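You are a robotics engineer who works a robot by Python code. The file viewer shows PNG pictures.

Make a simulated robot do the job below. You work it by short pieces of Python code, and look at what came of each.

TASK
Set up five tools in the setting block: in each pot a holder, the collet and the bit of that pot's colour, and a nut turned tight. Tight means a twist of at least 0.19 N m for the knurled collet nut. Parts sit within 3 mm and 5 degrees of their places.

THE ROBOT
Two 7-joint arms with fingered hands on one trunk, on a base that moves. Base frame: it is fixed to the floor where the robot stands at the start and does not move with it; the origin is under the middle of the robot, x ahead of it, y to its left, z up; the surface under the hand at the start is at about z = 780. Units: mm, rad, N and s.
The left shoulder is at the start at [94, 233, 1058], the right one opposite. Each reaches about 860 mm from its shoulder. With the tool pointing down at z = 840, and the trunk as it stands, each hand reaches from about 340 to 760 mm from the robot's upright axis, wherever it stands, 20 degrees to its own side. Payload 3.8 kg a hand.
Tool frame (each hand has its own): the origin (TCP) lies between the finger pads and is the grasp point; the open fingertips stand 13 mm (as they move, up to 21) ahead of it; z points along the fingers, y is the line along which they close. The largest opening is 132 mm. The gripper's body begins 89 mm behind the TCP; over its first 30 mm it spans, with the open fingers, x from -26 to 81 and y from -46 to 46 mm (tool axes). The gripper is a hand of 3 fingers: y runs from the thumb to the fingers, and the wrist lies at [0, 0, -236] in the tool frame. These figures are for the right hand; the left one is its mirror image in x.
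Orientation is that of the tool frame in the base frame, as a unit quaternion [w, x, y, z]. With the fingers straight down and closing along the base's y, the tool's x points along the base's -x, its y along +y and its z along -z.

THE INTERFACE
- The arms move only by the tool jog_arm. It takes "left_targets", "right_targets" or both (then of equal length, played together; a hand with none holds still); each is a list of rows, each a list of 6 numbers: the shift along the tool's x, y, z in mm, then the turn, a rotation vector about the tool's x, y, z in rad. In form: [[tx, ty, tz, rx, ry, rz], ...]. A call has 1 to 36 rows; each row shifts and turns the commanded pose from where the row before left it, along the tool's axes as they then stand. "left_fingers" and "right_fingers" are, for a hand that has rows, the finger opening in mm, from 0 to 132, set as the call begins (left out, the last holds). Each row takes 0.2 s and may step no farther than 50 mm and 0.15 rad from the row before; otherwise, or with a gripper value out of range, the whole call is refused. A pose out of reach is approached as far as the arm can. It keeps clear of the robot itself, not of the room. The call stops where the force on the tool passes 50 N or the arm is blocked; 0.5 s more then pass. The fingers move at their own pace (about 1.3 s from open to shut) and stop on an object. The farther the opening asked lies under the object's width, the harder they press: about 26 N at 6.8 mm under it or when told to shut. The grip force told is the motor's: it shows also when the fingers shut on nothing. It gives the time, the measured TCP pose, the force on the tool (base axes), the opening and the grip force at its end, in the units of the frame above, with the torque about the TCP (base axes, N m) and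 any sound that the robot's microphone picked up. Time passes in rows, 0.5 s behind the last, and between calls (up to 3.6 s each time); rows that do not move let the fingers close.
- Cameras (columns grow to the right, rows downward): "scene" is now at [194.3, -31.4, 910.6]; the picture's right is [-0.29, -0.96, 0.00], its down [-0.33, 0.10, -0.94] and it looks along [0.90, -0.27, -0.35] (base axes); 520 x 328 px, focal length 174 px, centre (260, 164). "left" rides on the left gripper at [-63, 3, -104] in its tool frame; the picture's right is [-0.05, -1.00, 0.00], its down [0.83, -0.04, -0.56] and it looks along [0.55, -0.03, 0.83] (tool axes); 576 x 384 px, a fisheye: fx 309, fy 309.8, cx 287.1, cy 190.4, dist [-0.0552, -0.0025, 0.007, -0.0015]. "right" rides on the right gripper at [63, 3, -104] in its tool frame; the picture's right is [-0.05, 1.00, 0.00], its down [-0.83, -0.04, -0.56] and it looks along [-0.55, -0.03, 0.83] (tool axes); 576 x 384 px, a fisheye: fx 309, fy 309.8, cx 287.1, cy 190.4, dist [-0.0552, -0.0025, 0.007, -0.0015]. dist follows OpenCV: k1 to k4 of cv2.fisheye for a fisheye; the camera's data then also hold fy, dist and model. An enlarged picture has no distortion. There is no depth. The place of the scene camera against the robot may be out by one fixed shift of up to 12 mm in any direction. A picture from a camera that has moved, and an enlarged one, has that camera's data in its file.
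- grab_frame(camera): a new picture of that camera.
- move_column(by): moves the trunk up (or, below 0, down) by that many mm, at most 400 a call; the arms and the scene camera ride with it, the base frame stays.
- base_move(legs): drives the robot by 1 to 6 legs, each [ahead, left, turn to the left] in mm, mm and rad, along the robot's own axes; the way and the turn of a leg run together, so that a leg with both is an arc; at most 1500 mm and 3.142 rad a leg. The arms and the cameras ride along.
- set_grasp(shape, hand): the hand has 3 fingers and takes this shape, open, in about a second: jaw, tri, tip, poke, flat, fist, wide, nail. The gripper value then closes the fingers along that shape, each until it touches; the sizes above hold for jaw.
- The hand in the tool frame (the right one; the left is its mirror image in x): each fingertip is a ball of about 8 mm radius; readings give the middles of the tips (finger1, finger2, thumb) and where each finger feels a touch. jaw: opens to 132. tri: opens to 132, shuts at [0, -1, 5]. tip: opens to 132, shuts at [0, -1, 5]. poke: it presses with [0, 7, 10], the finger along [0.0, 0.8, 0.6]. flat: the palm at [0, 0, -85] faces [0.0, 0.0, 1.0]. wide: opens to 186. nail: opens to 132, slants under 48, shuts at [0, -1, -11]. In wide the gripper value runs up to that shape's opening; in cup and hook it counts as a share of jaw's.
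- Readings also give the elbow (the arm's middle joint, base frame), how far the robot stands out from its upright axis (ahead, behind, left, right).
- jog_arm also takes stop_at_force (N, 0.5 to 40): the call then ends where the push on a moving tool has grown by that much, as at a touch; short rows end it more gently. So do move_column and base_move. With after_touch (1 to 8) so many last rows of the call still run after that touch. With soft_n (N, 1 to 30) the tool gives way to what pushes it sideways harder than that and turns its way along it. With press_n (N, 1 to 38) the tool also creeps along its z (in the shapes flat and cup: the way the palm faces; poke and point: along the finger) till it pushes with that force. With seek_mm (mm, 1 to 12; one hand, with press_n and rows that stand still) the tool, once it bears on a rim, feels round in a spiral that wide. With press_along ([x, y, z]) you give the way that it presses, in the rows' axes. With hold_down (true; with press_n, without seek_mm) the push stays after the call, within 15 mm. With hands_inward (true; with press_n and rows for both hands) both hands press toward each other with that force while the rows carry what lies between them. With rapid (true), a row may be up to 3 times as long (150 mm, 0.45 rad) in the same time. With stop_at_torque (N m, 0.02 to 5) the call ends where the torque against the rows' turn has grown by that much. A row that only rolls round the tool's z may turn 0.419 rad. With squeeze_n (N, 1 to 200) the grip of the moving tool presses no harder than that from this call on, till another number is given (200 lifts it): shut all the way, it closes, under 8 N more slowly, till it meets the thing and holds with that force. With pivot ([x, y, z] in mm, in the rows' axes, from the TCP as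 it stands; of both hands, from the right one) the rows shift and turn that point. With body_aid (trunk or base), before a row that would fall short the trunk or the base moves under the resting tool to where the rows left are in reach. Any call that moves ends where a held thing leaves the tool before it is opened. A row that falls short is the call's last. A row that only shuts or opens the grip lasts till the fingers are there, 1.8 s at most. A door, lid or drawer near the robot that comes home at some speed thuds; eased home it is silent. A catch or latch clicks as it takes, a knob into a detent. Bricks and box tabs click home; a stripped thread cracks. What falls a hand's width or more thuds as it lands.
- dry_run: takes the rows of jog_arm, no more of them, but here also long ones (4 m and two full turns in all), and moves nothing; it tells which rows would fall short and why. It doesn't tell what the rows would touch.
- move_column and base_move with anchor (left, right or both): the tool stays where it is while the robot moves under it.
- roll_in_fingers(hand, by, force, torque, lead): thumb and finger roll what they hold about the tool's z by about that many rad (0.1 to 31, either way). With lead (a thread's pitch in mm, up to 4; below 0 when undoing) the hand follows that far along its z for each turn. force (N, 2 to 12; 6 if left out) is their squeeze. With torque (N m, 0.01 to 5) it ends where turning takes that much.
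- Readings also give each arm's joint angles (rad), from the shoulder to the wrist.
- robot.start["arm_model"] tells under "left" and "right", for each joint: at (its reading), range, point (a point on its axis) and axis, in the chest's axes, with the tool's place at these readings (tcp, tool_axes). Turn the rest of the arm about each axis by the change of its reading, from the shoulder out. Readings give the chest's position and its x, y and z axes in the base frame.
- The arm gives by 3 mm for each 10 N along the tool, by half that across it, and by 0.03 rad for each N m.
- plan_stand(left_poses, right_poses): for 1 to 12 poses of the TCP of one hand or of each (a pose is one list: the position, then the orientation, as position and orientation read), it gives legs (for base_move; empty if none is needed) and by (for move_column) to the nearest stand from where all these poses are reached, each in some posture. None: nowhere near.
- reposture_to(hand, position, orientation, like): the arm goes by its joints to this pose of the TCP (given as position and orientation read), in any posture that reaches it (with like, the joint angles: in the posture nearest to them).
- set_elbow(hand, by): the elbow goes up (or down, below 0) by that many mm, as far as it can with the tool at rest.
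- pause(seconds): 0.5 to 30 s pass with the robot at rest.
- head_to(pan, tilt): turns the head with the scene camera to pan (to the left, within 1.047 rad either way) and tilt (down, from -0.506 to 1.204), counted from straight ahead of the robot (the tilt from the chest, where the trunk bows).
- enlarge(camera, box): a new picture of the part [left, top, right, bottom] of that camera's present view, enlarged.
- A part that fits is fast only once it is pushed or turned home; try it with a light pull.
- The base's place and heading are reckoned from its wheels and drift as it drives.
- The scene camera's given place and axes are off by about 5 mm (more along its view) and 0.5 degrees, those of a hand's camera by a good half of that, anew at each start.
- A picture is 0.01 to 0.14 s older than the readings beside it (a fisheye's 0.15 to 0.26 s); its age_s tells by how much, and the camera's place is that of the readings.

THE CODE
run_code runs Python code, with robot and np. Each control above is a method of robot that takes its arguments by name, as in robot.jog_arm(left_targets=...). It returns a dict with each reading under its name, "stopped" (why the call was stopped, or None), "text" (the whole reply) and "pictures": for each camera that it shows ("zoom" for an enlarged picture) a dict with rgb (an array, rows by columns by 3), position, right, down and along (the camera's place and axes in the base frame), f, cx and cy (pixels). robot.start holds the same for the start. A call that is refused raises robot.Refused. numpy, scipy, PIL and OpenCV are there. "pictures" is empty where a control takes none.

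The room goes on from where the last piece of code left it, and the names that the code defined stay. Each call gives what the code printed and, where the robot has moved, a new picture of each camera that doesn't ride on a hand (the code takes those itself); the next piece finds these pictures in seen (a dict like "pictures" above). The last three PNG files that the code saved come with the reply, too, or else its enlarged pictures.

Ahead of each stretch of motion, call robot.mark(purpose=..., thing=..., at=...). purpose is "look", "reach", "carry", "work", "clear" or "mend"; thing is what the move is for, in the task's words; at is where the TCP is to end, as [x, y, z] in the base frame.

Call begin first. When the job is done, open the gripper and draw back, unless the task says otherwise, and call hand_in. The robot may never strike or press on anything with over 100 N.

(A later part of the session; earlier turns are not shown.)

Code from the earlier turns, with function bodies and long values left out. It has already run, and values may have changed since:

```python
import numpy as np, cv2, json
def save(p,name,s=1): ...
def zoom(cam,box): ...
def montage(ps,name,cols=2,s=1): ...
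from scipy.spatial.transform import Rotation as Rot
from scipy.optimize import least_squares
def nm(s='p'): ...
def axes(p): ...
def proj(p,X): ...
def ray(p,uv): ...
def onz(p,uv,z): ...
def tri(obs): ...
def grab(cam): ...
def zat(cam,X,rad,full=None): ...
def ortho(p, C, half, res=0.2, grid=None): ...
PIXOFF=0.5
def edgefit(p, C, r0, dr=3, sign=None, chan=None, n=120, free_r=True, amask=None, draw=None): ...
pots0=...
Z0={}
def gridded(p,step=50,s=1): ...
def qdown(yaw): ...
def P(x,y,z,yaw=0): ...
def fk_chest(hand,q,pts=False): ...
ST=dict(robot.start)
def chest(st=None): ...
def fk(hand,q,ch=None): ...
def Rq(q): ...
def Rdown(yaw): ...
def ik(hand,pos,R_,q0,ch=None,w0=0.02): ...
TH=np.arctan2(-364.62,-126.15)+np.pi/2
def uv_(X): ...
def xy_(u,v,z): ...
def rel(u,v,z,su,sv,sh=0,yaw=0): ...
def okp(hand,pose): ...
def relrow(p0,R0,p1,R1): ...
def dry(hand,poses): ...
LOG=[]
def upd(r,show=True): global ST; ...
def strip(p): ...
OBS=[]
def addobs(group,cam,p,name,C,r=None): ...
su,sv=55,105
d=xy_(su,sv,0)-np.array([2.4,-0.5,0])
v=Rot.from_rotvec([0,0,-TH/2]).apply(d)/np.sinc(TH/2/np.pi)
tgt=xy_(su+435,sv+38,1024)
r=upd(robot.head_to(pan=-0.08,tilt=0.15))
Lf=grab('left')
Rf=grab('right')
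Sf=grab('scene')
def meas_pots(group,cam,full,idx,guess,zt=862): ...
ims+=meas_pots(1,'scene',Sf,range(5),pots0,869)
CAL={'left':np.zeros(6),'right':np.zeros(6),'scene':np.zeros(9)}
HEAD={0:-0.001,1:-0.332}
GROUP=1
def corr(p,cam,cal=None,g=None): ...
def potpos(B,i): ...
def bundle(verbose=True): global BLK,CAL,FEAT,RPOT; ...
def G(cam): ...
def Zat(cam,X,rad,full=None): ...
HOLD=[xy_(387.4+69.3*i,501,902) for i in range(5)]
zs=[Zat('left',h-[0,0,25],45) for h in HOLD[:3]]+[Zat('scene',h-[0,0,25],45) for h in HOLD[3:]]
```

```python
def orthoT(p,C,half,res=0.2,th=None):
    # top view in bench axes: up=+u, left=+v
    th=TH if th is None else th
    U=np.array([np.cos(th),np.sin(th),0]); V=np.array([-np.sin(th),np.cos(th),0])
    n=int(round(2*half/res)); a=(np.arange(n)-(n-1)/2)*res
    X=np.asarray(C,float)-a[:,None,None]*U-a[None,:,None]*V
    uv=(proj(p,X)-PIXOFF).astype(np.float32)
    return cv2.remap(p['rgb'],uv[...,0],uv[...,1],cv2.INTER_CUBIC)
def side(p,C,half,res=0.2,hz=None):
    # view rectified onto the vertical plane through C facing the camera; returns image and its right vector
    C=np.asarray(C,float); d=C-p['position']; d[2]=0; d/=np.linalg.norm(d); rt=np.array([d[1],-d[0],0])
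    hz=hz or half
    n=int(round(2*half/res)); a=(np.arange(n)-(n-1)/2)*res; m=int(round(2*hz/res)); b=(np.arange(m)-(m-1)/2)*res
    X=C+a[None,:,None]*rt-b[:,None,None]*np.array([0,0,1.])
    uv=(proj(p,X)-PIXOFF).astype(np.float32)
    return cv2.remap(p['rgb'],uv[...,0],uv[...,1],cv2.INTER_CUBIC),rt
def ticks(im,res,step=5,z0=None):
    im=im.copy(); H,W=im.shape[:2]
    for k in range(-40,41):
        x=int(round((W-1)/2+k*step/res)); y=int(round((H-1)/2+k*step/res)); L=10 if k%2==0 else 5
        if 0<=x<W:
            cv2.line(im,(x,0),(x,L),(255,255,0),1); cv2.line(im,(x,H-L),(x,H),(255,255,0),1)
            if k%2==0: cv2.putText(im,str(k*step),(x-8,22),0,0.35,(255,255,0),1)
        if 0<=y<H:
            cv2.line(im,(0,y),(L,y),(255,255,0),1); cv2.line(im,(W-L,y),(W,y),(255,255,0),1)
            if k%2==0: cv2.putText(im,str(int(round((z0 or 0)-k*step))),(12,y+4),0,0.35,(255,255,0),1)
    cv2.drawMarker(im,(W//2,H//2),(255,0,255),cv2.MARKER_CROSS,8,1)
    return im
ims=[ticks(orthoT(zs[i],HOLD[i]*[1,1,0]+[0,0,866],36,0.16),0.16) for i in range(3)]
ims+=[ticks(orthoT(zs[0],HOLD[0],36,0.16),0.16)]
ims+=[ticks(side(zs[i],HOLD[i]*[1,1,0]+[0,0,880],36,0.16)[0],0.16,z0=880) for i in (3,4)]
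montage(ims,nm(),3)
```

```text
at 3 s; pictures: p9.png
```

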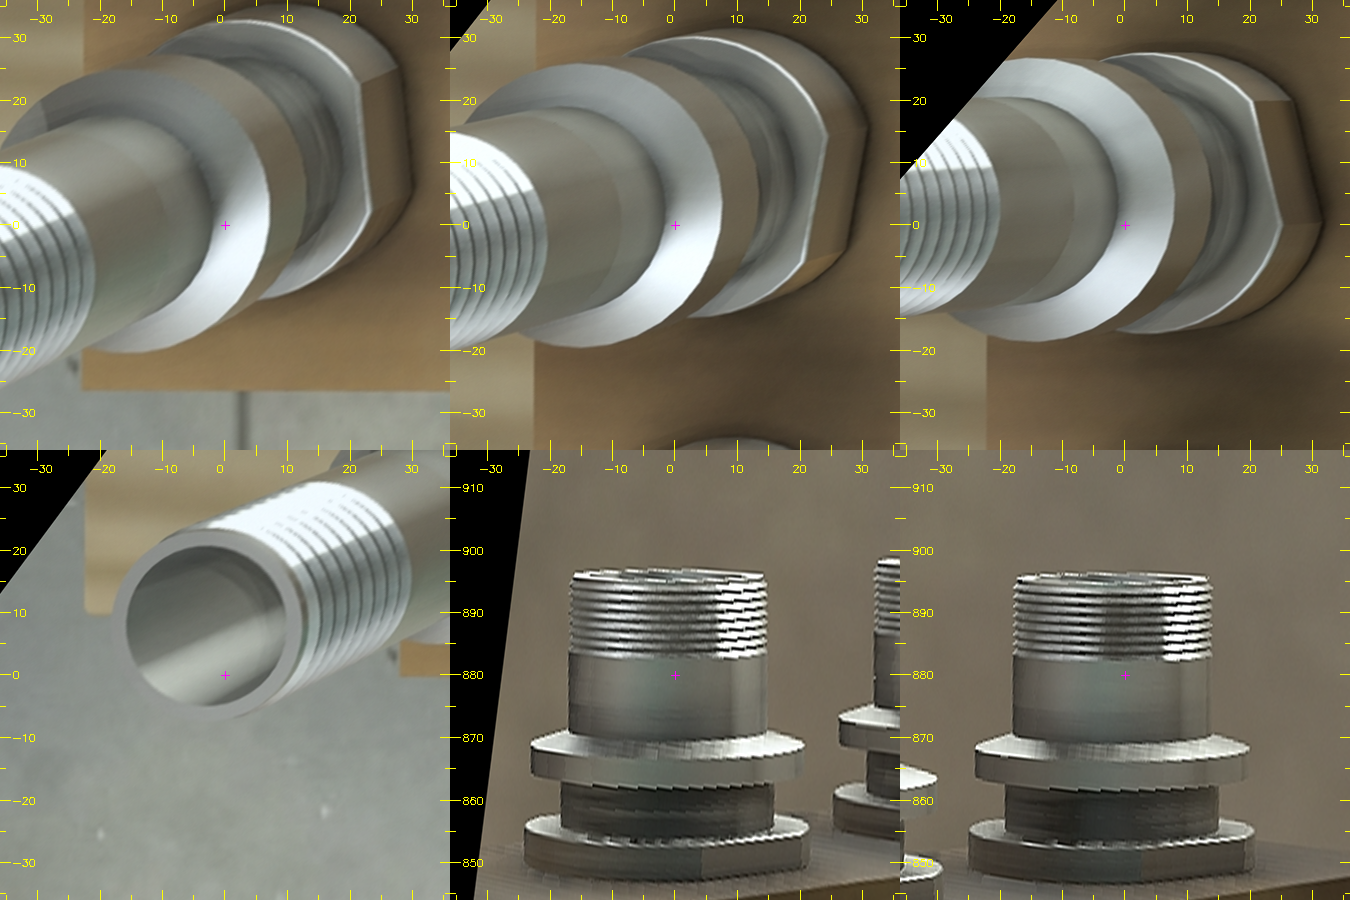

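```python
from scipy.spatial.transform import Slerp
CMD={h:(np.array(ST[h+'_position']),Rq(ST[h+'_orientation'])) for h in('left','right')}
def meas(h): return np.array(ST[h+'_position']),Rq(ST[h+'_orientation'])
def yaw_of(R_): return float(np.arctan2(-R_[0,1],R_[1,1]))
MOUNT={}
def campose_tool(h,p):
    # tool pose implied by a hand picture's (uncorrected) camera data
    p=p.get('raw',p); s=-1 if h=='left' else 1
    A=AT[h]; R_=axes(p).T@A; U_,_,V_=np.linalg.svd(R_); R_=U_@V_
    return np.asarray(p['position'])-R_@np.array([63*s,3,-104.]),R_
AT={h:axes(robot.start['pictures'][h])@Rq([0,0,1,0]) for h in('left','right')}
print(AT)
for h in('left','right'):
    print(h,campose_tool(h,grab(h))[0],ST[h+'_position'],fk(h,ST[h+'_joint angles'])[0], yaw_of(campose_tool(h,grab(h))[1]),yaw_of(meas(h)[1]))
print(ST['robot x, y, heading'],ST['chest position'])
park=xy_(440,-330,985)
q,e=ik('right',park,Rdown(TH+np.pi),[1.7,1.3,-0.95,1.8,-1.4,1.8,-0.8]); print(q,e)
q0=np.array(ST['right_joint angles'])
for t in np.linspace(0,1,9):
    c,A=chest(); p_,R_,PP=fk_chest('right',q0+(q-q0)*t,True); print(uv_(c+A@p_),(A@R_)[:,2],'elbow',uv_(c+A@PP[3]))
```

```text
{'left': array([[-0.052, -0.999,  0.001],
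       [ 0.831, -0.044, -0.555],
       [ 0.554, -0.028,  0.832]]), 'right': array([[-0.052,  0.999, -0.001],
       [-0.831, -0.044, -0.554],
       [-0.554, -0.028,  0.832]])}
left [ 510.158  -18.247 1025.037] [510.6, -17.8, 1025.1] [ 510.473  -18.923 1024.643] -0.3282666282671437 -0.3293114857010856
right [ 319.275 -201.366 1137.107] [319.7, -201.1, 1137.5] [ 320.147 -201.567 1136.508] -0.3280409443262414 -0.3293114857010856
[86.3, 85.8, -0.332] [127.7, 70.3, 1048.8]
[ 1.329  2.119 -0.599  1.931 -1.075  1.651 -1.172] 0.0003701514772172719
[ 368.455  -85.813 1136.508] [ 0.001 -0.002 -1.   ] elbow [ 171.053 -301.292 1309.862]
[ 386.833 -127.038 1133.449] [ 0.043 -0.01  -0.999] elbow [ 159.135 -320.844 1298.725]
[ 400.974 -167.799 1125.697] [ 0.071 -0.016 -0.997] elbow [ 149.845 -339.65  1285.303]
[ 411.687 -206.409 1112.727] [ 0.086 -0.018 -0.996] elbow [ 143.436 -357.394 1270.01 ]
[ 419.833 -241.426 1094.568] [ 0.089 -0.016 -0.996] elbow [ 140.085 -373.777 1253.324]
[ 426.198 -271.757 1071.728] [ 0.08  -0.012 -0.997] elbow [ 139.879 -388.525 1235.77 ]
[ 431.415 -296.718 1045.089] [ 0.062 -0.006 -0.998] elbow [ 142.806 -401.398 1217.904]
[ 435.928 -316.067 1015.771] [ 0.035 -0.001 -0.999] elbow [ 148.758 -412.202 1200.297]
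[ 440. -330.  985.] [-0. -0. -1.] elbow [ 157.527 -420.794 1183.504]
at 3 s; pictures: none, as the robot has not moved
```

```python
def Rof(w):  # w = x,y,z,yaw,(tilt about base x, tilt about base y)
    return Rot.from_rotvec([w[4],w[5],0]).as_matrix()@Rdown(w[3])
def W(p,yaw,tilt=(0,0)): return np.array([p[0],p[1],p[2],yaw,tilt[0],tilt[1]],float)
def w_of(p,R_,near):
    z=R_[:,2]; ax=np.cross([0,0,-1.],z); R2=Rot.from_rotvec(ax).as_matrix().T@R_; y=yaw_of(R2)
    y+=2*np.pi*np.round((near-y)/(2*np.pi)); return np.r_[p,y,ax[:2]]
CW={'left':W(campose_tool('left',grab('left'))[0],-0.3285)}
def plan(w0,wps,v=42,wv=0.14,blend=25,acc=2.0,vend=None):
    pts=[np.array(w0,float)]+[np.array(w,float) for w in wps]
    sc=np.array([1,1,1,v/wv,v/wv,v/wv]); D=[pts[0]]
    bl=blend if np.ndim(blend) else [blend]*len(pts)
    for i in range(1,len(pts)-1):
        a,b,c=pts[i-1],pts[i],pts[i+1]; la=np.linalg.norm((b-a)[:3])+1e-9; lc=np.linalg.norm((c-b)[:3])+1e-9
        ra=min(bl[i-1],la*(0.5 if i>1 else 0.9)); rc=min(bl[i-1],lc*(0.5 if i<len(pts)-2 else 0.9))
        s_,e_=b+(a-b)*ra/la,b+(c-b)*rc/lc
        D+=list(np.linspace(D[-1],s_,30)[1:])+[(1-t)**2*s_+2*t*(1-t)*b+t*t*e_ for t in np.linspace(0,1,20)[1:]]
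    D+=list(np.linspace(D[-1],pts[-1],30)[1:]); D=np.array(D)
    d=np.diff(D,axis=0); ds=np.maximum(np.linalg.norm(d[:,:3],axis=1)/v,np.linalg.norm(d[:,3:],axis=1)/wv)+1e-9
    S=np.r_[0,np.cumsum(ds)]; T=S[-1]
    n=max(1,int(np.ceil(T)))
    while True:
        k=np.arange(n); vel=np.minimum(1,np.minimum((k+0.7)/acc,(n-k-0.5)/(acc*1.25)))
        if vel.sum()>=T: break
        n+=1
    s=np.cumsum(vel)/vel.sum()*T
    return np.array([[np.interp(x,S,D[:,j]) for j in range(6)] for x in s])
def torows(w0,ws):
    rows=[]; a=w0
    for b in ws: rows.append(relrow(a[:3],Rof(a),b[:3],Rof(b))); a=b
    return rows
def brief(h,r=None):
    p,R_=meas(h); w=w_of(p,R_,CW[h][3])
    print(f"t={ST['time_s']} {h} uvz={uv_(p)} yaw-TH={np.degrees(w[3]-TH):.1f} err={(w-CW[h])[:3]} {1000*(w-CW[h])[3:]} F={ST[h+'_contact_force']} M={ST[h+'_moment']} w={ST[h+'_grip_width']} ff={ST[h+'_finger_force']} stopped={ST['stopped']}")
    if r is not None:
        for l in r['text'].split('\n'):
            if not l.startswith(('left_','right_','time_s','trunk','robot x','stands','chest','head pan')) or 'touch' in l: print('   >',l)
def go(h,wps,fingers=None,hold=0,check=True,show=True,plan_kw={},**kw):
    ws=plan(CW[h],wps,**plan_kw); rows=torows(CW[h],ws)+[[0.]*6]*hold
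    assert len(rows)<=36,len(rows)
    if check:
        t=robot.dry_run(**{h+'_targets':rows})['text']
        if not t.startswith('every row'): print('DRY:',t); raise RuntimeError('dry')
    a={h+'_targets':rows,**kw}
    if fingers is not None: a[h+'_fingers']=float(fingers)
    r=upd(robot.jog_arm(**a)); CW[h]=ws[-1].copy()
    if show: brief(h,r)
    if r['stopped'] or 'press_n' in kw or 'soft_n' in kw: CW[h]=w_of(*meas(h),CW[h][3])
    return r
def mark(purpose,thing,at): robot.mark(purpose=purpose,thing=thing,at=[float(x) for x in at[:3]])
mark('reach','collets',park)
r=upd(robot.reposture_to(hand='right',position=list(map(float,park)),orientation=list(map(float,qdown(TH+np.pi))),like=list(map(float,q))))
CW['right']=W(park,TH+np.pi); brief('right',r); print(ST['right_joint angles'])
pre=xy_(391,511,945)
mark('reach','holder',pre)
r=go('left',[W(xy_(420,400,1010),TH+0.03),W(pre,TH+0.04)],fingers=66,plan_kw=dict(blend=80))
print(ST['left_joint angles'],ST['left_fingertips'],ST['chest position'],ST['robot x, y, heading'])
Lf=G('left'); Rf=G('right'); montage([Lf,Rf],nm(),2,1.3)
for h,p in(('left',Lf),('right',Rf)): print(h,campose_tool(h,p)[0],ST[h+'_position'],CW[h][:3],fk(h,ST[h+'_joint angles'])[0])
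```

```text
t=7.9 right uvz=[ 439.054 -329.771  985.6  ] yaw-TH=180.0 err=[-0.82   0.525  0.6  ] [-0.5   -0.332 -1.972] F=[-0.3, 0.7, -0.4] M=[0.02, -0.01, 0.0] w=131.7 ff=0.1 stopped=None
[1.272, 2.145, -0.56, 1.93, -1.052, 1.627, -1.185]
t=10.7 left uvz=[390.992 509.227 944.4  ] yaw-TH=2.3 err=[-0.587 -1.673 -0.6  ] [-0.045 -1.979  0.292] F=[0.4, 0.2, 0.2] M=[-0.02, 0.01, 0.02] w=65.7 ff=0.0 stopped=None
   > left joints allow a turn about the tool's z of: [2.094, -4.014]
[1.92, 2.152, -1.176, 2.241, -1.148, 1.607, -0.955] [[-12.1, 41.1, 6.2], [12.4, 41.2, 6.1], [-0.2, -41.6, 4.4]] [128.5, 70.4, 1050.8] [86.3, 85.8, -0.332]
left [536.03  354.669 944.533] [536.0, 353.4, 944.4] [536.587 355.073 945.   ] [536.021 353.707 945.126]
right [ 305.534 -454.81   984.897] [307.2, -455.2, 985.7] [ 307.92  -455.725  985.   ] [ 308.365 -454.702  985.796]
at 11 s; pictures: scene, p10.png
```

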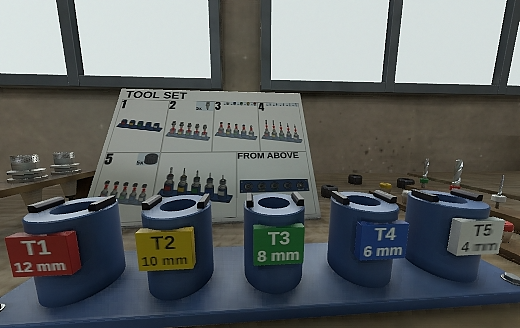

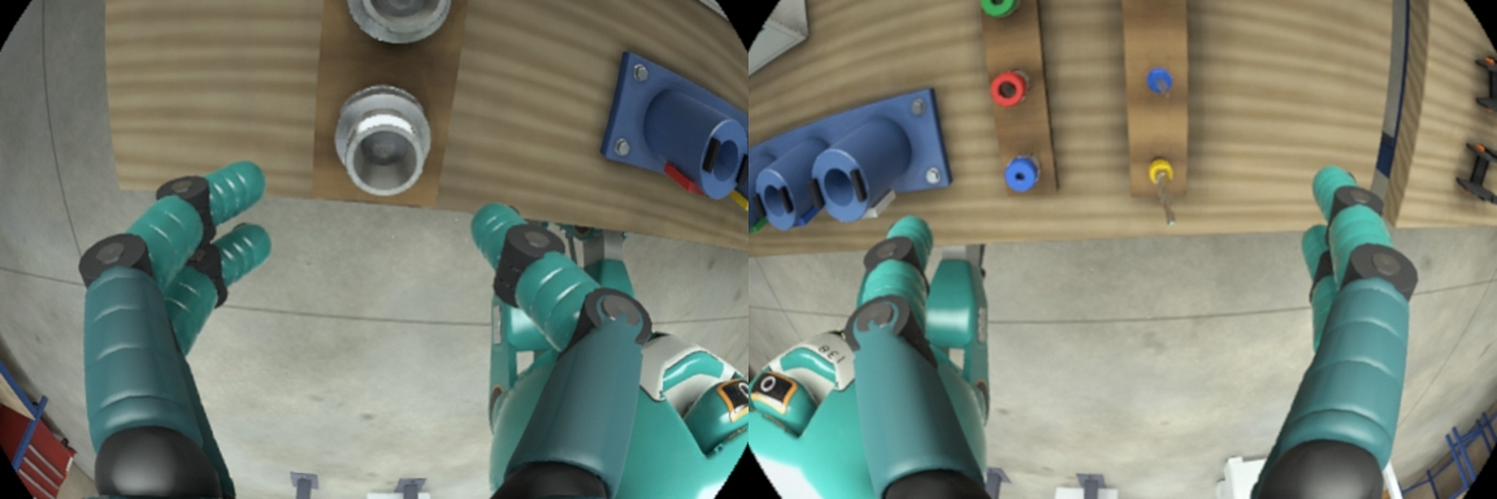

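```python
Hc=xy_(391,512,896)
z1=Zat('left',Hc-[0,0,18],34,Lf)
C,r_,e=edgefit(z1,Hc,12.7,4); C,r_,e=edgefit(z1,C,r_,1.2); print(uv_(C),r_,e)
C0,r0_,e0=edgefit(zs[0],xy_(391.3,513,896),12.8,2); print(uv_(C0),r0_,e0)
X,e=tri([(z1,proj(z1,C)),(zs[0],proj(zs[0],C0))]); print(uv_(X),e)
montage([ticks(orthoT(z1,C,30,0.1),0.1),ticks(orthoT(z1,C-[0,0,41],30,0.1),0.1)],nm(),2)
```

```text
[394.37  506.502 896.   ] 14.373798086646564 0.14187897582042464
[391.089 513.24  896.   ] 13.195455235215803 0.06355552263178943
[394.957 506.584 900.049] [0.9495198539765893, 0.9495198539768365]
at 11 s; pictures: p11.png
```

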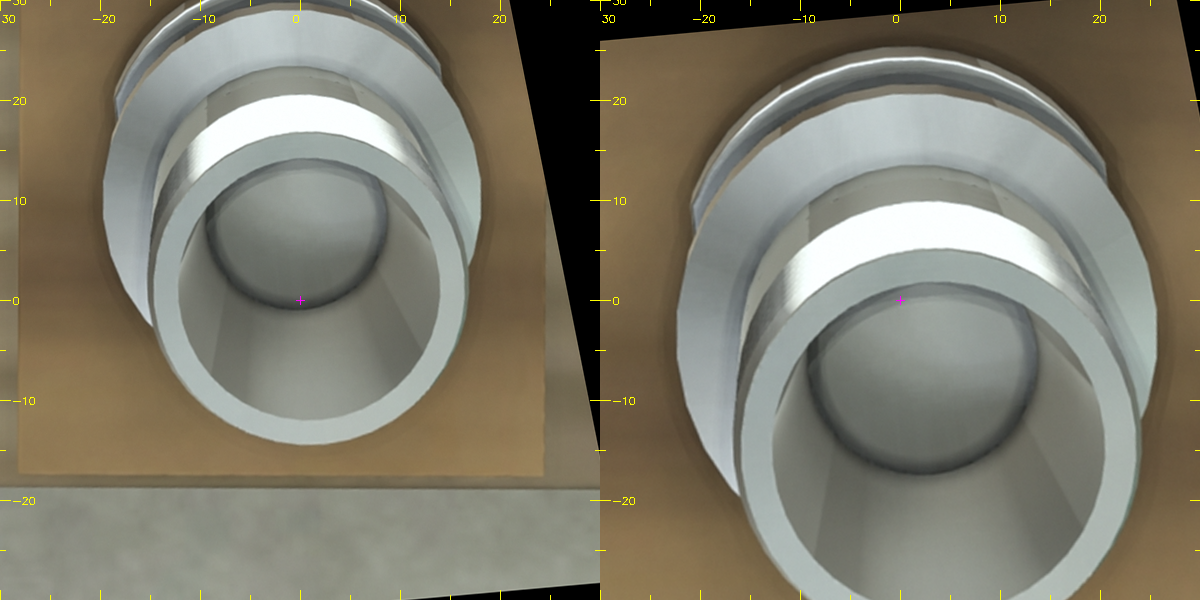

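```python
def ringfind(p,C,radii,rng=6,scales=(0.94,0.97,1,1.03,1.06),res=0.2,chan=None,signs=None):
    C=np.array(C,float); half=max(radii)*1.1+rng+1
    im=orthoT(p,C,half,res,th=0).astype(np.float32); g=im.mean(2) if chan is None else im@np.asarray(chan,np.float32)
    g=cv2.GaussianBlur(g,(0,0),1.0); gy,gx=np.gradient(g); n=g.shape[0]; c=(n-1)/2
    mag=np.hypot(gx,gy); k=1/(mag+np.percentile(mag,80)+0.3); gx=gx*k; gy=gy*k
    a=np.linspace(0,2*np.pi,72,endpoint=False); m=int(rng/res); o=np.arange(-m,m+1); best=(-1e9,)
    for s in scales:
        S=np.zeros((len(o),len(o)))
        for ir,r in enumerate(radii):
            for t in a:
                x=int(round(c+np.cos(t)*r*s/res)); y=int(round(c+np.sin(t)*r*s/res))
                d=gx[y-m:y+m+1,x-m:x+m+1]*np.cos(t)+gy[y-m:y+m+1,x-m:x+m+1]*np.sin(t)
                S+=np.abs(d) if signs is None or signs[ir]==0 else d*signs[ir]
        j=np.unravel_index(S.argmax(),S.shape)
        if S[j]>best[0]: best=(S[j],s,j)
    _,s,j=best
    return C-np.array([o[j[0]]*res,o[j[1]]*res,0]),s,best[0]/72/len(radii)
def nose(p,C,rng=6):
    C,s,sc=ringfind(p,C,[13.05,15.6],rng,scales=np.arange(0.94,1.07,0.01))
    Ci,ri,ei=edgefit(p,C,13.05*s,0.7); Co,ro,eo=edgefit(p,C,15.6*s,0.5)
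    return Ci,ri,ei,Co,ro,eo
a=nose(z1,Hc); b=nose(zs[0],xy_(391.3,513,896))
for x in(a,b): print(uv_(x[0]),x[1:3],uv_(x[3]),x[4:])
X,e=tri([(z1,proj(z1,a[0])),(zs[0],proj(zs[0],b[0]))]); print(uv_(X),e)
def addC(cam,z,name,C,r=None):
    OBS.append(dict(g=GROUP,cam=cam,p=z['raw'],name=name,uv=proj(z,C),r=r,C=np.array(C)))
addC('left',z1,'H0',a[0]); addC('left',zs[0],'H0',b[0])
def seepots(cam,idx,full=None,add=True):
    out={}
    full=full or G(cam)
    for i in idx:
        C=potpos(BLK[GROUP],i); z=Zat(cam,C,30,full)
        C1,s,sc=ringfind(z,C,[16.5],5,signs=[1]); C1,r,e=edgefit(z,C1,16.5*s,1.2,sign=1)
        print(cam,'pot',i,'off',uv_(C1-C),round(r,3),round(e,3))
        if e<0.15 and abs(r-16.5)<1.0:
            out[i]=(z,C1,r)
            if add: addC(cam,z,f'pot{i}',C1,r)
    return out
seepots('right',[3,4],Rf); seepots('left',[0],Lf)
s=bundle(); print({k:uv_(v) for k,v in FEAT.items()})
```

```text
[395.098 507.108 896.   ] (np.float64(14.516107381256562), 0.12286505354547117) [395.152 506.676 896.   ] (np.float64(16.567480361550555), 0.1024656853353747)
[391.091 513.219 896.   ] (np.float64(13.19670687025231), 0.07930567599067828) [391.555 512.588 896.   ] (np.float64(15.874877933405278), 0.08526649871896907)
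[395.107 507.074 899.629] [1.3259680609059674, 1.3259680609059423]
right pot 3 off [-3.644 -3.825  0.   ] 17.639 0.296
right pot 4 off [-3.734 -4.075  0.   ] 16.709 0.239
left pot 0 off [ 2.504 -3.989  0.   ] 16.533 0.046
left [-0.16  -1.077  0.251] [1.417 0.615 0.422] [] sd [1.561 1.674 1.5  ] [2.774 1.52  1.506]
right [ 0.012 -1.003 -0.864] [1.938 0.107 0.315] [] sd [1.576 1.616 1.612] [3.434 1.555 1.62 ]
scene [-0.616  1.353  0.353] [-1.201 -1.995 -1.857] [-0.139  0.64  -3.688] sd [2.73  2.834 3.926] [6.92  6.823 2.746]
{0: array([424.048, -67.934,  -0.333, 862.069,  96.227]), 1: array([423.846, -68.087,  -0.337, 862.069,  96.227])}
rms 2.6620031930776653 max 15.28925958075267 pose noise 2.1077258315432807
{(1, 'H0'): array([395.285, 507.527, 898.901])}
at 11 s; pictures: 205_zoom.png, 206_zoom.png, 207_zoom.png
```

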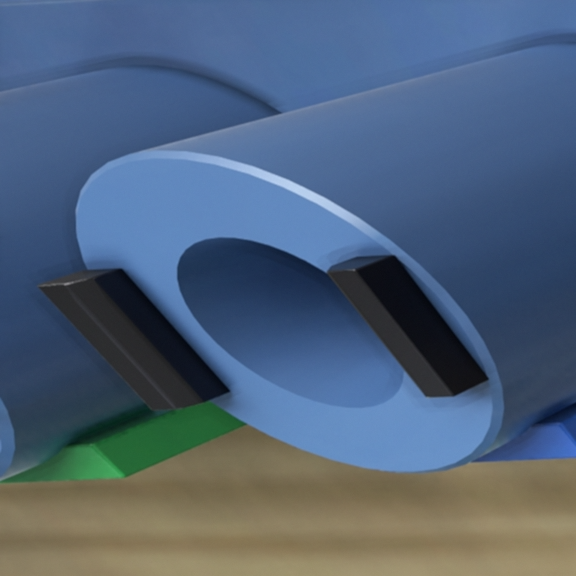

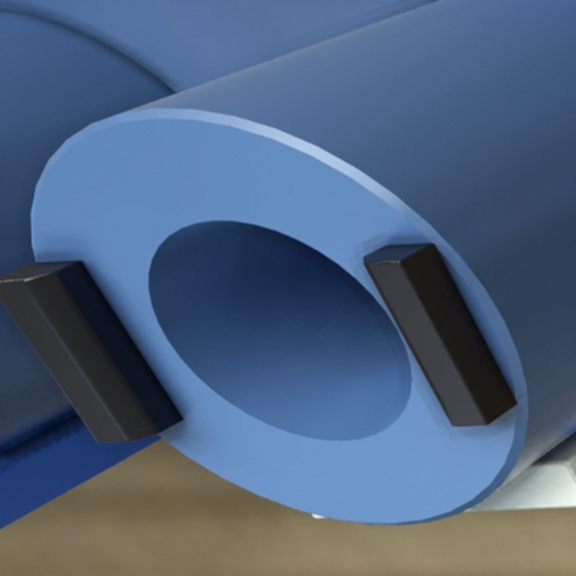

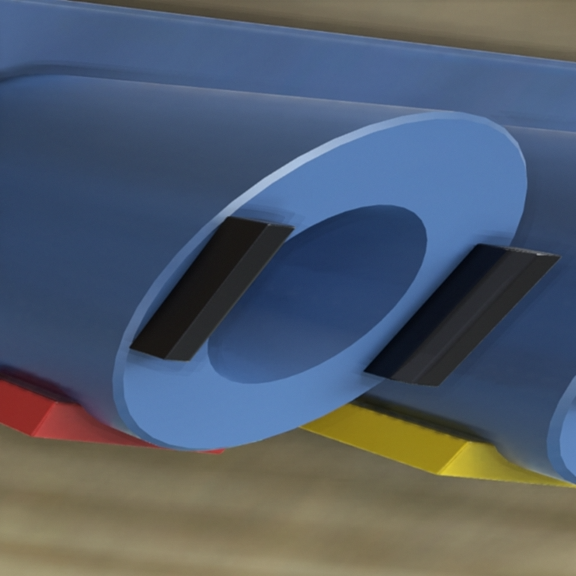

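```python
OBS[:]=[o for o in OBS if o['name']!='H0'][:-1]
s=bundle(False)
def seepots(cam,idx,full=None,add=True,rng=10):
    out={}
    full=full or G(cam)
    for i in idx:
        C=potpos(BLK[GROUP],i); z=Zat(cam,C,32,full)
        C1,s,sc=ringfind(z,C,[16.5],rng,signs=[1]); C1,r,e=edgefit(z,C1,16.5*s,1.0,sign=1)
        print(cam,'pot',i,'off',uv_(C1-C),round(r,3),round(e,3))
        if e<0.15 and abs(r-16.5)<1.0:
            out[i]=(z,C1,r)
            if add: addC(cam,z,f'pot{i}',C1,r)
    return out
for k in range(2):
    Lf=G('left'); Rf=G('right'); Sf=G('scene'); print(Lf['raw']['position'],Rf['raw']['position'],Sf['raw']['position'])
o=seepots('scene',[1,2,3],add=False); o=seepots('right',[3,4],add=False); o=seepots('left',[0],add=False)
z1=Zat('left',Hc-[0,0,18],34,Lf)
a=nose(z1,xy_(395.6,505.6,896)); print(uv_(a[0]),a[1:3],uv_(a[3]),a[4:])
save(ticks(orthoT(z1,a[0],20,0.1),0.1),nm())
```

```text
[ 597.5  339.6 1048.4] [ 363.9 -478.7 1088.9] [269.8  12.7 934.1]
[ 597.5  339.6 1048.4] [ 363.9 -478.7 1088.9] [269.8  12.7 934.1]
scene pot 1 off [0.203 0.002 0.   ] 16.312 0.125
scene pot 2 off [ 0.145 -0.087  0.   ] 16.353 0.09
scene pot 3 off [ 0.09  -0.568  0.   ] 16.354 0.148
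right pot 3 off [-5.477  5.797  0.   ] 16.556 0.076
right pot 4 off [-5.389  4.861  0.   ] 16.512 0.041
left pot 0 off [2.487 0.089 0.   ] 16.371 0.061
[395.686 504.435 896.   ] (np.float64(13.152892757944937), 0.019186562346821034) [395.758 504.456 896.   ] (np.float64(15.682407180950607), 0.04557106664569055)
at 11 s; pictures: p12.png
```

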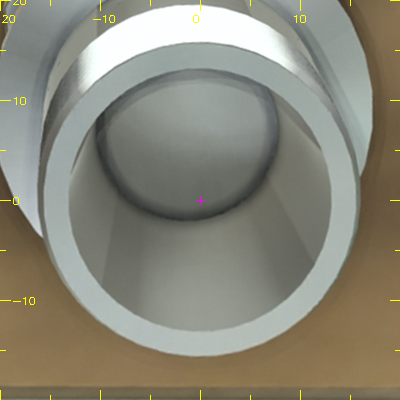

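```python
Lf=G('left'); Rf=G('right'); print(Lf['raw'],Rf['raw']['position'])
o=seepots('left',[0],add=False); print(o[0][0]['raw'])
o=seepots('left',[0],add=False,rng=5)
z=o[0][0]; C=potpos(BLK[1],0)
save(ticks(orthoT(z,C,30,0.1),0.1),nm())
print(CAL)
```

```text
{'position': array([ 597.5,  339.6, 1048.4]), 'right': array([-0.24 , -0.971,  0.003]), 'down': array([-0.806,  0.201,  0.557]), 'along': array([-0.541,  0.131, -0.831]), 'f': 309.0, 'cx': 287.1, 'cy': 190.4, 'fy': 309.8, 'dist': array([-0.055, -0.003,  0.007, -0.002]), 'model': 'fisheye', 'age_s': 0.231} [ 363.9 -478.7 1088.9]
left pot 0 off [2.486 0.098 0.   ] 16.376 0.064
{'position': array([ 597.5,  339.6, 1048.4]), 'right': array([-0.24 , -0.971,  0.003]), 'down': array([-0.806,  0.201,  0.557]), 'along': array([-0.541,  0.131, -0.831]), 'f': 964.3, 'cx': -997.5, 'cy': 615.5, 'age_s': 0.231}
left pot 0 off [2.482 0.094 0.   ] 16.375 0.062
{'left': array([ 0.482, -0.706, -0.238,  0.004,  0.004,  0.001]), 'right': array([ 0.384, -0.773, -0.451, -0.002,  0.   ,  0.   ]), 'scene': array([-0.054,  0.474,  1.111, -0.   , -0.   , -0.002,  1.308,  0.113, -2.129])}
at 11 s; pictures: p13.png
```

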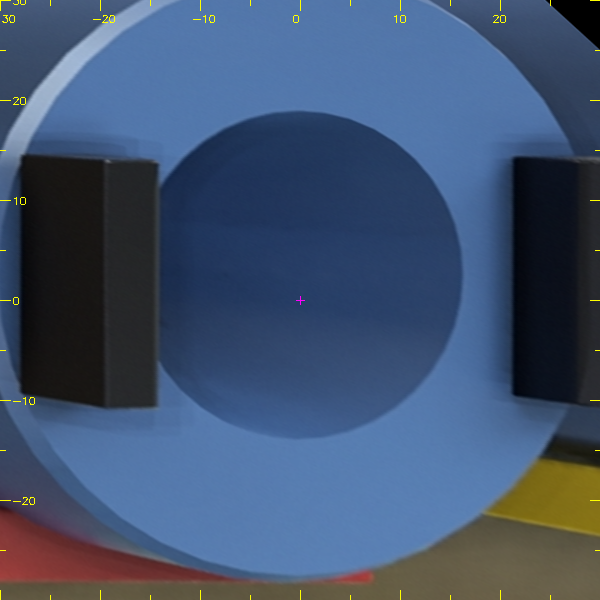

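```python
EXTRA=[]  # functions of cal giving extra residuals
def bundle(verbose=True,pn=(0.6,0.0012)):
    global CAL,BLK,FEAT,PN
    groups=sorted({o['g'] for o in OBS}); feats=sorted({(o['g'],o['name']) for o in OBS if not o['name'].startswith('pot')})
    pk=lambda o:(o['cam'],)+tuple(np.round(o['p']['position'],1))
    poses=sorted({pk(o) for o in OBS}); pi={k:i for i,k in enumerate(poses)}
    f0=[np.mean([o['C'] for o in OBS if (o['g'],o['name'])==k],0) for k in feats]; fi={k:i for i,k in enumerate(feats)}
    x=np.r_[np.zeros(21),862,96.3,16.5,np.tile([424,-68,TH],len(groups)),np.ravel(f0),np.zeros(6*len(poses))]
    ng=24+3*len(groups); nf=ng+3*len(feats); n=len(x)
    pri=np.r_[[2.,2,2,.004,.004,.004]*2,3,3,5,.007,.007,.007,6,6,6]; off={'left':(0,6),'right':(6,12),'scene':(12,21)}
    def one(o,x):
        a,b=off[o['cam']]; cc=x[a:b].copy(); j=nf+6*pi[pk(o)]; cc[:6]+=x[j:j+6]; idx=list(range(a,b))+list(range(j,j+6))
        p=corr(o['p'],o['cam'],{o['cam']:cc},o['g'])
        if o['name'].startswith('pot'):
            j=24+3*groups.index(o['g']); X=potpos(np.r_[x[j:j+3],x[21],x[22]],int(o['name'][3])); idx+=[j,j+1,j+2,21,22]
        else: j=ng+3*fi[o['g'],o['name']]; X=x[j:j+3]; idx+=[j,j+1,j+2]
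        d=X-p['position']; dist=d@p['along']
        e=(proj(p,X)-o['uv'])/p['f']*dist*dist/np.linalg.norm(d)
        return e/(0.15 if o['cam']=='scene' else 0.08),idx
    Pw=np.zeros(n); Pw[:21]=1/pri**2; Pw[21]=1/25; Pw[22]=1; Pw[23]=1; Pw[nf:]=np.tile([pn[0]**-2]*3+[pn[1]**-2]*3,len(poses)); Pw[ng:nf]=1e-4; xp=x.copy()
    for it in range(6):
        Hh=np.diag(Pw).copy(); g=Pw*(x-xp); rr=[]
        for o in OBS:
            e,idx=one(o,x); J=np.zeros((2,len(idx)))
            for k,j in enumerate(idx):
                x2=x.copy(); x2[j]+=1e-5; J[:,k]=(one(o,x2)[0]-e)/1e-5
            w=1 if it<2 else 1/np.sqrt(1+(e@e)/9)
            Hh[np.ix_(idx,idx)]+=w*J.T@J; g[idx]+=w*J.T@e; rr.append(e)
        for fn in EXTRA:
            cal=lambda x:{k:x[a:b] for k,(a,b) in off.items()}
            e=np.atleast_1d(fn(cal(x))); J=np.zeros((len(e),21))
            for j in range(21):
                x2=x.copy(); x2[j]+=1e-5; J[:,j]=(fn(cal(x2))-e)/1e-5
            Hh[:21,:21]+=J.T@J; g[:21]+=J.T@e
        x=x-np.linalg.solve(Hh,g)
    CAL={k:x[a:b] for k,(a,b) in off.items()}
    BLK={g:np.r_[x[24+3*i:27+3*i],x[21],x[22]] for i,g in enumerate(groups)}
    FEAT={k:x[ng+3*i:ng+3*i+3] for k,i in fi.items()}; PN={k:x[nf+6*i:nf+6*i+6] for k,i in pi.items()}
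    if verbose:
        sd=np.sqrt(np.diag(np.linalg.inv(Hh)))
        for k,(a,b) in off.items(): print(k,x[a:a+3],x[a+3:a+6]*1000,x[a+6:b],'sd',np.round(sd[a:a+3],1),np.round(sd[a+3:a+6]*1000,1))
        rr=np.array(rr); N=x[nf:].reshape(-1,6)
        print(BLK[GROUP],'rms',np.sqrt(np.mean(rr**2)).round(2),'max',np.abs(rr).max().round(1),'pose noise rms',np.sqrt((N[:,:3]**2).mean()).round(2),(1000*np.sqrt((N[:,3:]**2).mean())).round(2))
addC('left',z1,'H0',a[0]); addC('left',zs[0],'H0',b[0])
o=seepots('scene',[1,2,3]); o=seepots('right',[3,4]); o=seepots('left',[0])
bundle(); print({k:uv_(v) for k,v in FEAT.items()})
for k,v in PN.items(): print(k,v[:3],v[3:]*1000)
def tipview(h):
    f=G(h); p,R_=campose_tool(h,f); T=[p+R_@np.array(t) for t in ST[h+'_fingertips']]; ims=[]
    for X in T:
        z=Zat(h,X,16,f); im=z['rgb'].copy(); d=X-z['position']; d/=np.linalg.norm(d); e1=np.cross(d,[0,0,1]); e1/=np.linalg.norm(e1); e2=np.cross(d,e1)
        t=np.linspace(0,2*np.pi,60)[:,None]
        for uv in proj(z,X+8*(np.cos(t)*e1+np.sin(t)*e2)): cv2.circle(im,(int(uv[0]),int(uv[1])),1,(255,0,0),-1)
        ims.append(im)
    return ims
montage(tipview('left'),nm(),3,0.7)
```

```text
scene pot 1 off [0.191 0.002 0.   ] 16.306 0.125
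scene pot 2 off [ 0.144 -0.087  0.   ] 16.353 0.086
scene pot 3 off [ 0.124 -0.586  0.   ] 16.36 0.136
right pot 3 off [-5.452  5.788  0.   ] 16.555 0.078
right pot 4 off [-5.401  4.866  0.   ] 16.517 0.041
left pot 0 off [2.482 0.094 0.   ] 16.375 0.059
left [0.083 0.304 0.34 ] [2.486 0.733 4.235] [] sd [1.1 1.3 1.3] [2.8 1.4 1.6]
right [ 1.73  -1.704 -0.818] [ 0.096 -0.888  4.546] [] sd [0.6 1.2 1.3] [3.2 1.4 1.6]
scene [-0.259  0.437  0.767] [-0.325  0.024 -0.548] [ 0.909  0.97  -1.895] sd [2.7 2.7 3.9] [6.9 3.6 1.7]
[423.452 -68.09   -0.341 865.609  95.274] rms 0.22 max 0.6 pose noise rms 0.27 0.23
{(1, 'H0'): array([395.144, 505.146, 899.826])}
('left', np.float64(499.5), np.float64(42.4), np.float64(1128.4)) [-0.296 -0.12  -0.295] [ 0.243 -0.256 -0.145]
('left', np.float64(570.8), np.float64(-35.8), np.float64(1129.0)) [ 0.225 -0.314  0.279] [0.256 0.194 0.618]
('left', np.float64(597.5), np.float64(339.6), np.float64(1048.4)) [0.079 0.462 0.047] [-0.274  0.128 -0.092]
('right', np.float64(252.6), np.float64(-191.3), np.float64(1240.1)) [-0.321  0.191 -0.704] [-0.124 -0.099  0.001]
('right', np.float64(260.6), np.float64(-178.2), np.float64(1241.1)) [ 0.406 -0.111  0.456] [-0.068 -0.356  0.027]
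('right', np.float64(363.9), np.float64(-478.7), np.float64(1088.9)) [ 0.071 -0.233  0.174] [0.201 0.376 0.381]
('scene', np.float64(269.6), np.float64(12.8), np.float64(932.9)) [ 0.02  -0.016  0.019] [ 0.016  0.013 -0.028]
('scene', np.float64(269.8), np.float64(12.7), np.float64(934.1)) [-0.031  0.033 -0.008] [-0.025 -0.013  0.012]
at 11 s; pictures: p14.png
```

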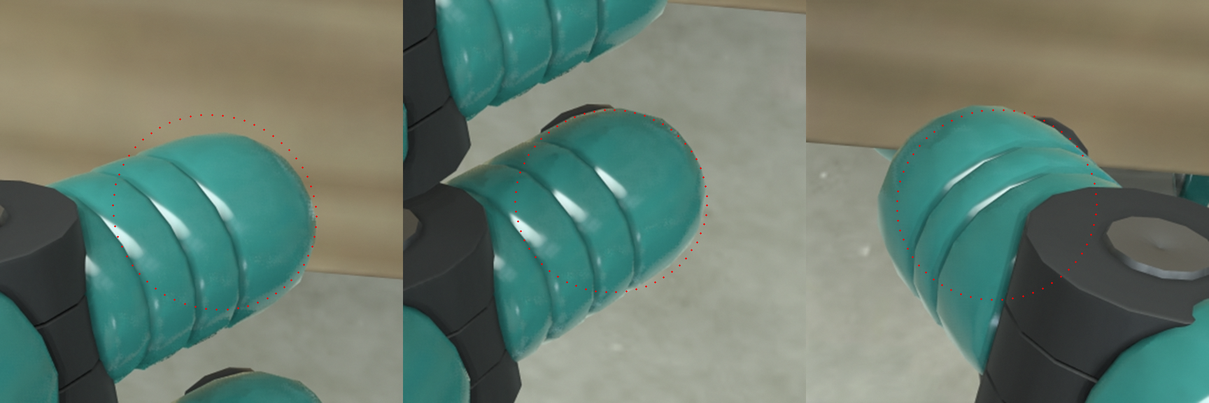

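```python
def recorr(z,cam): 
    q=corr(z['raw'],cam); q['rgb']=z['rgb']; return q
def toolest(h,p=None):
    return campose_tool(h,p or grab(h))
def shut(h,width=0,**kw):
    r=upd(robot.jog_arm(**{h+'_targets':[[0.]*6],h+'_fingers':float(width)},**kw)); brief(h,r); print('   tips',ST[h+'_fingertips']); return r
def aim(h,pic,X,off,yaw):
    # commanded pose that brings tool point `off` onto X (X measured in picture `pic`, taken at the present pose)
    p,R_=campose_tool(h,pic)
    return W(CW[h][:3]+(np.asarray(X)-Rdown(yaw)@np.asarray(off,float)-p),yaw,CW[h][4:])
z1=recorr(z1,'left'); a=nose(z1,FEAT[1,'H0']); print(uv_(a[0]),a[1],a[4])
ZH=float(FEAT[1,'H0'][2]); RN=(a[1],a[4])
tg=aim('left',z1,a[0],[0,1.3,-9],CW['left'][3]); print(uv_(tg[:3]))
mark('reach','holder',tg)
up=tg.copy(); up[2]+=25
r=go('left',[up,tg],fingers=52,plan_kw=dict(v=25))
r=shut('left',0); print(r['text'])
Lf=G('left'); z=Zat('left',a[0]-[0,0,15],36,Lf); b=nose(z,a[0]); p,R_=campose_tool('left',z); print('in tool',R_.T@(b[0]-p),b[1],b[4],uv_(b[0]))
save(z,nm())
```

```text
[395.681 505.298 899.826] 12.840212853907623 15.311081022944617
[396.128 504.562 891.293]
t=12.0 left uvz=[395.938 502.579 891.7  ] yaw-TH=2.3 err=[-0.828 -1.812  0.407] [-0.045 -1.979  0.292] F=[0.2, -0.3, -0.1] M=[0.0, 0.03, 0.01] w=51.8 ff=0.2 stopped=None
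   > left joints allow a turn about the tool's z of: [2.094, -3.84]
t=13.9 left uvz=[395.683 502.703 891.4  ] yaw-TH=2.3 err=[-1.028 -1.612  0.107] [-0.045  0.     0.   ] F=[-0.3, 0.0, 0.5] M=[0.01, 0.0, -0.02] w=25.9 ff=26.3 stopped=None
   > left_touch: [[-7.4, 14.9, 5.1], [8.3, 15.3, 5.3], [-1.5, -14.1, 3.0]]
   > left joints allow a turn about the tool's z of: [2.094, -3.84]
   tips [[-12.8, 18.5, 5.2], [12.1, 19.4, 5.6], [0.8, -20.3, 3.4]]
time_s: 13.9
left_position: [538.3, 345.7, 891.4]
left_orientation: [0.0, 0.146, 0.989, 0.0]
left_contact_force: [-0.3, 0.0, 0.5]
left_mean force: [0.11, 0.25, -0.06]
left_moment: [0.01, 0.0, -0.02]
left_grip_width: 25.9
left_finger_force: 26.3
left_shape: jaw
left_fingertips: [[-12.8, 18.5, 5.2], [12.1, 19.4, 5.6], [0.8, -20.3, 3.4]]
left_touch: [[-7.4, 14.9, 5.1], [8.3, 15.3, 5.3], [-1.5, -14.1, 3.0]]
left_joint angles: [1.822, 2.122, -1.257, 2.3, -1.255, 1.44, -0.916]
left_elbow: [343.7, 569.6, 1157.3]
right_position: [307.3, -455.1, 985.7]
right_orientation: [0.0, 0.986, -0.167, 0.001]
right_contact_force: [-0.5, 0.5, 0.1]
right_mean force: [0.09, 0.15, -0.05]
right_moment: [-0.02, 0.01, 0.0]
right_grip_width: 131.7
right_finger_force: 0.0
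right_shape: jaw
right_fingertips: [[12.9, 74.2, 4.5], [-11.5, 73.6, 4.8], [-0.1, -75.9, 4.3]]
right_joint angles: [1.269, 2.142, -0.564, 1.934, -1.056, 1.621, -1.183]
right_elbow: [9.1, -445.4, 1192.9]
left joints allow a turn about the tool's z of: [2.094, -3.84]
trunk travel left (down, up): [-350.0, 132.0]
robot x, y, heading: [86.3, 85.8, -0.332]
stands out: [473.0, 280.0, 619.0, 602.0]
chest position: [128.6, 70.4, 1050.7]
chest axes: [[0.8281, -0.2818, -0.4846], [0.3221, 0.9467, -0.0001], [0.4588, -0.1561, 0.8747]]
head pan, tilt: [-0.082, 0.15]
in tool [ 1.044  2.122 -8.937] 12.967908108779916 15.467687800593806 [394.103 504.361 899.826]
at 14 s; pictures: scene, p15.png
```

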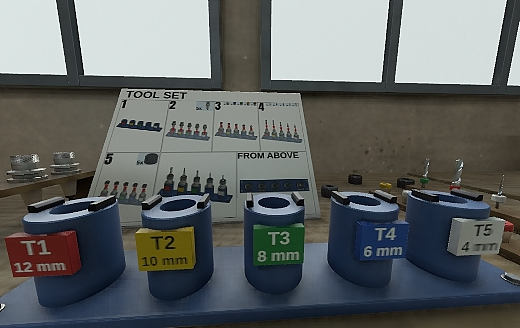

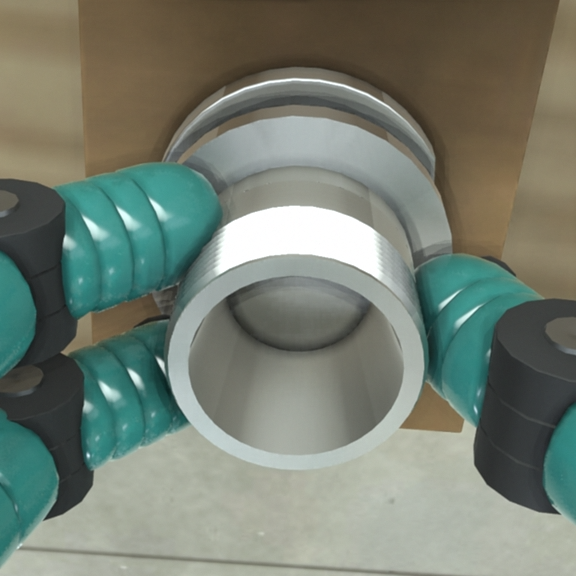

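```python
B=BLK[GROUP]; yaw5=CW['left'][3]-np.radians(5.0)+(B[2]-TH)
P5=potpos(B,4); off=np.array([0,2.0,0])
hov=W(P5-Rdown(yaw5)@off,yaw5); hov[2]=990
up=CW['left'].copy(); up[2]=998
mark('carry','holder',hov)
r=go('left',[up,hov],plan_kw=dict(blend=25,v=40))
print(ST['left_joint angles'])
Lf=G('left'); Rf=G('right'); Sf=G('scene')
zl=Zat('left',P5+[0,0,60],60,Lf); zr=Zat('right',P5+[0,0,40],55,Rf); zs_=Zat('scene',P5+[0,0,50],70,Sf)
montage([zl,zr,zs_],nm(),3,0.85)
```

```text
t=18.6 left uvz=[ 421.096 -120.967  988.8  ] yaw-TH=-3.2 err=[-0.483 -2.514 -1.2  ] [0.23 0.   0.  ] F=[-0.3, -0.2, -4.4] M=[0.02, 0.04, -0.05] w=25.4 ff=25.9 stopped=None
   > left_touch: [[-8.4, 15.2, 4.4], [7.4, 14.3, 5.1], [-1.6, -14.1, 3.4]]
   > left joints allow a turn about the tool's z of: [2.967, -3.316]
[2.531, 0.086, -1.223, 1.082, -1.251, 1.714, -0.042]
at 19 s; pictures: scene, p16.png
```

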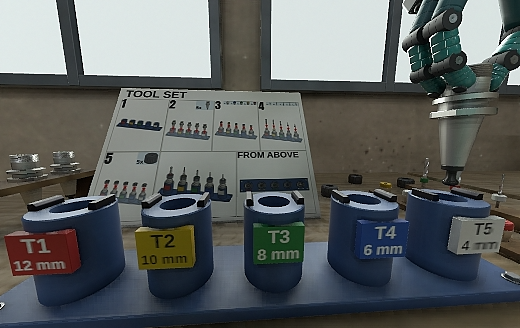

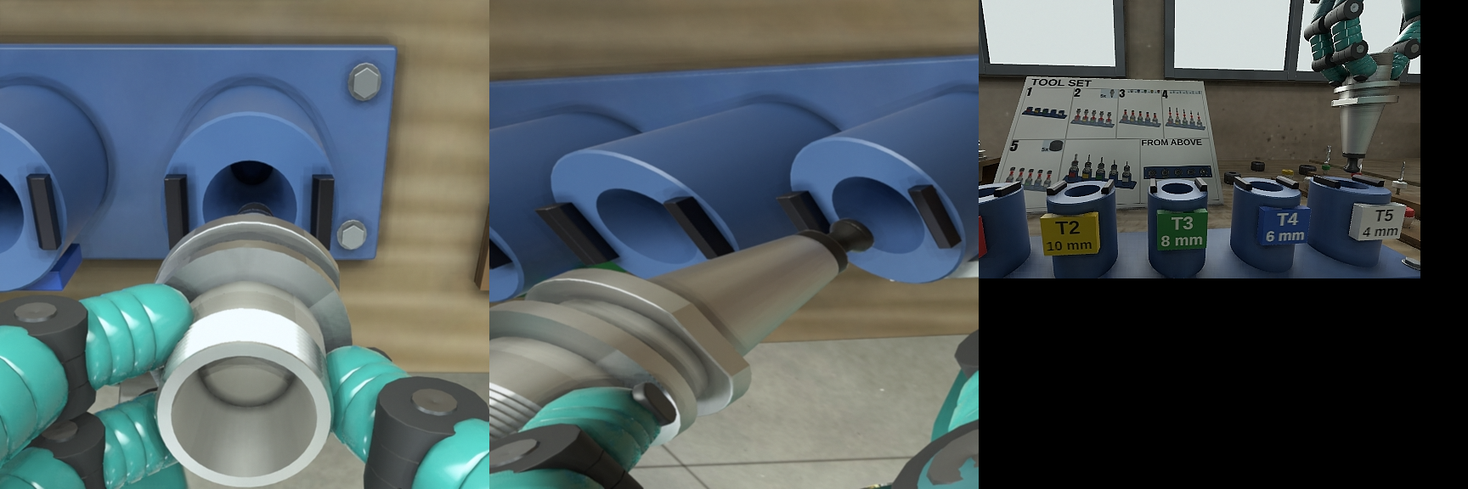

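```python
def zat(cam,X,rad,full=None,rz=None):
    p=full or grab(cam); X=np.asarray(X,float); rz=rad if rz is None else rz
    d=X-p['position']; d[2]=0; d/=np.linalg.norm(d); rt=np.array([d[1],-d[0],0])
    if cam=='scene': pts=np.array([X+s*rad*rt+[0,0,t*rz] for s in(-1,1) for t in(-1,1)])
    else: pts=np.array([X+rad*np.array(s) for s in ([1,0,0],[-1,0,0],[0,1,0],[0,-1,0])]+[X+[0,0,rz],X-[0,0,rz]])
    uv=proj(p,pts); lo=uv.min(0); hi=uv.max(0); c=(lo+hi)/2; h=np.maximum((hi-lo)/2,12)
    if cam!='scene': h[:]=h.max()
    H,W_=p['rgb'].shape[:2]
    return zoom(cam,[max(0,c[0]-h[0]),max(0,c[1]-h[1]),min(W_,c[0]+h[0]),min(H,c[1]+h[1])])
def Zat(cam,X,rad,full=None,rz=None): return corr(zat(cam,X,rad,full or G(cam),rz),cam)
zs_=Zat('scene',P5+[0,0,55],32,Sf,rz=70); zr=Zat('right',P5+[0,0,50],30,Rf,rz=62)
i1=ticks(side(zs_,P5+[0,0,55],36,0.2,hz=72)[0],0.2,z0=P5[2]+55); i2=ticks(side(zr,P5+[0,0,55],36,0.2,hz=72)[0],0.2,z0=P5[2]+55)
for i in(i1,i2): i[:,180]=i[:,180]//2+np.array([127,0,127],np.uint8)
p,R_=toolest('left',Lf); print('tool',uv_(p),'pot',uv_(P5))
zn=Zat('left',p+[0,0,-5],30,Lf); b=nose(zn,p+R_@[0,2,-10.5]); print('in tool',R_.T@(b[0]-p),b[1],b[4],'nose-pot',uv_(b[0]-P5))
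o=seepots('left',[3,4],Lf); o=seepots('right',[3,4],Rf,add=False)
i3=np.vstack([ticks(orthoT(zr,b[0]-[0,0,41],36,0.2,th=B[2]),0.2),ticks(orthoT(zn,b[0]-[0,0,41],36,0.2,th=B[2]),0.2)])
montage([i1,i2,i3],nm(),3,1.2)
```

```text
tool [ 421.293 -118.954  989.539] pot [ 420.841 -116.436  865.609]
in tool [ -1.065   2.178 -10.5  ] 12.639193375760835 15.09131370270641 nose-pot [  1.638  -0.423 134.434]
left pot 3 off [0.825 0.423 0.   ] 16.415 0.027
left pot 4 off [0.959 0.171 0.   ] 16.43 0.016
right pot 3 off [-0.296  1.481  0.   ] 16.425 0.074
right pot 4 off [-0.256  1.04   0.   ] 16.433 0.04
at 19 s; pictures: p17.png
```

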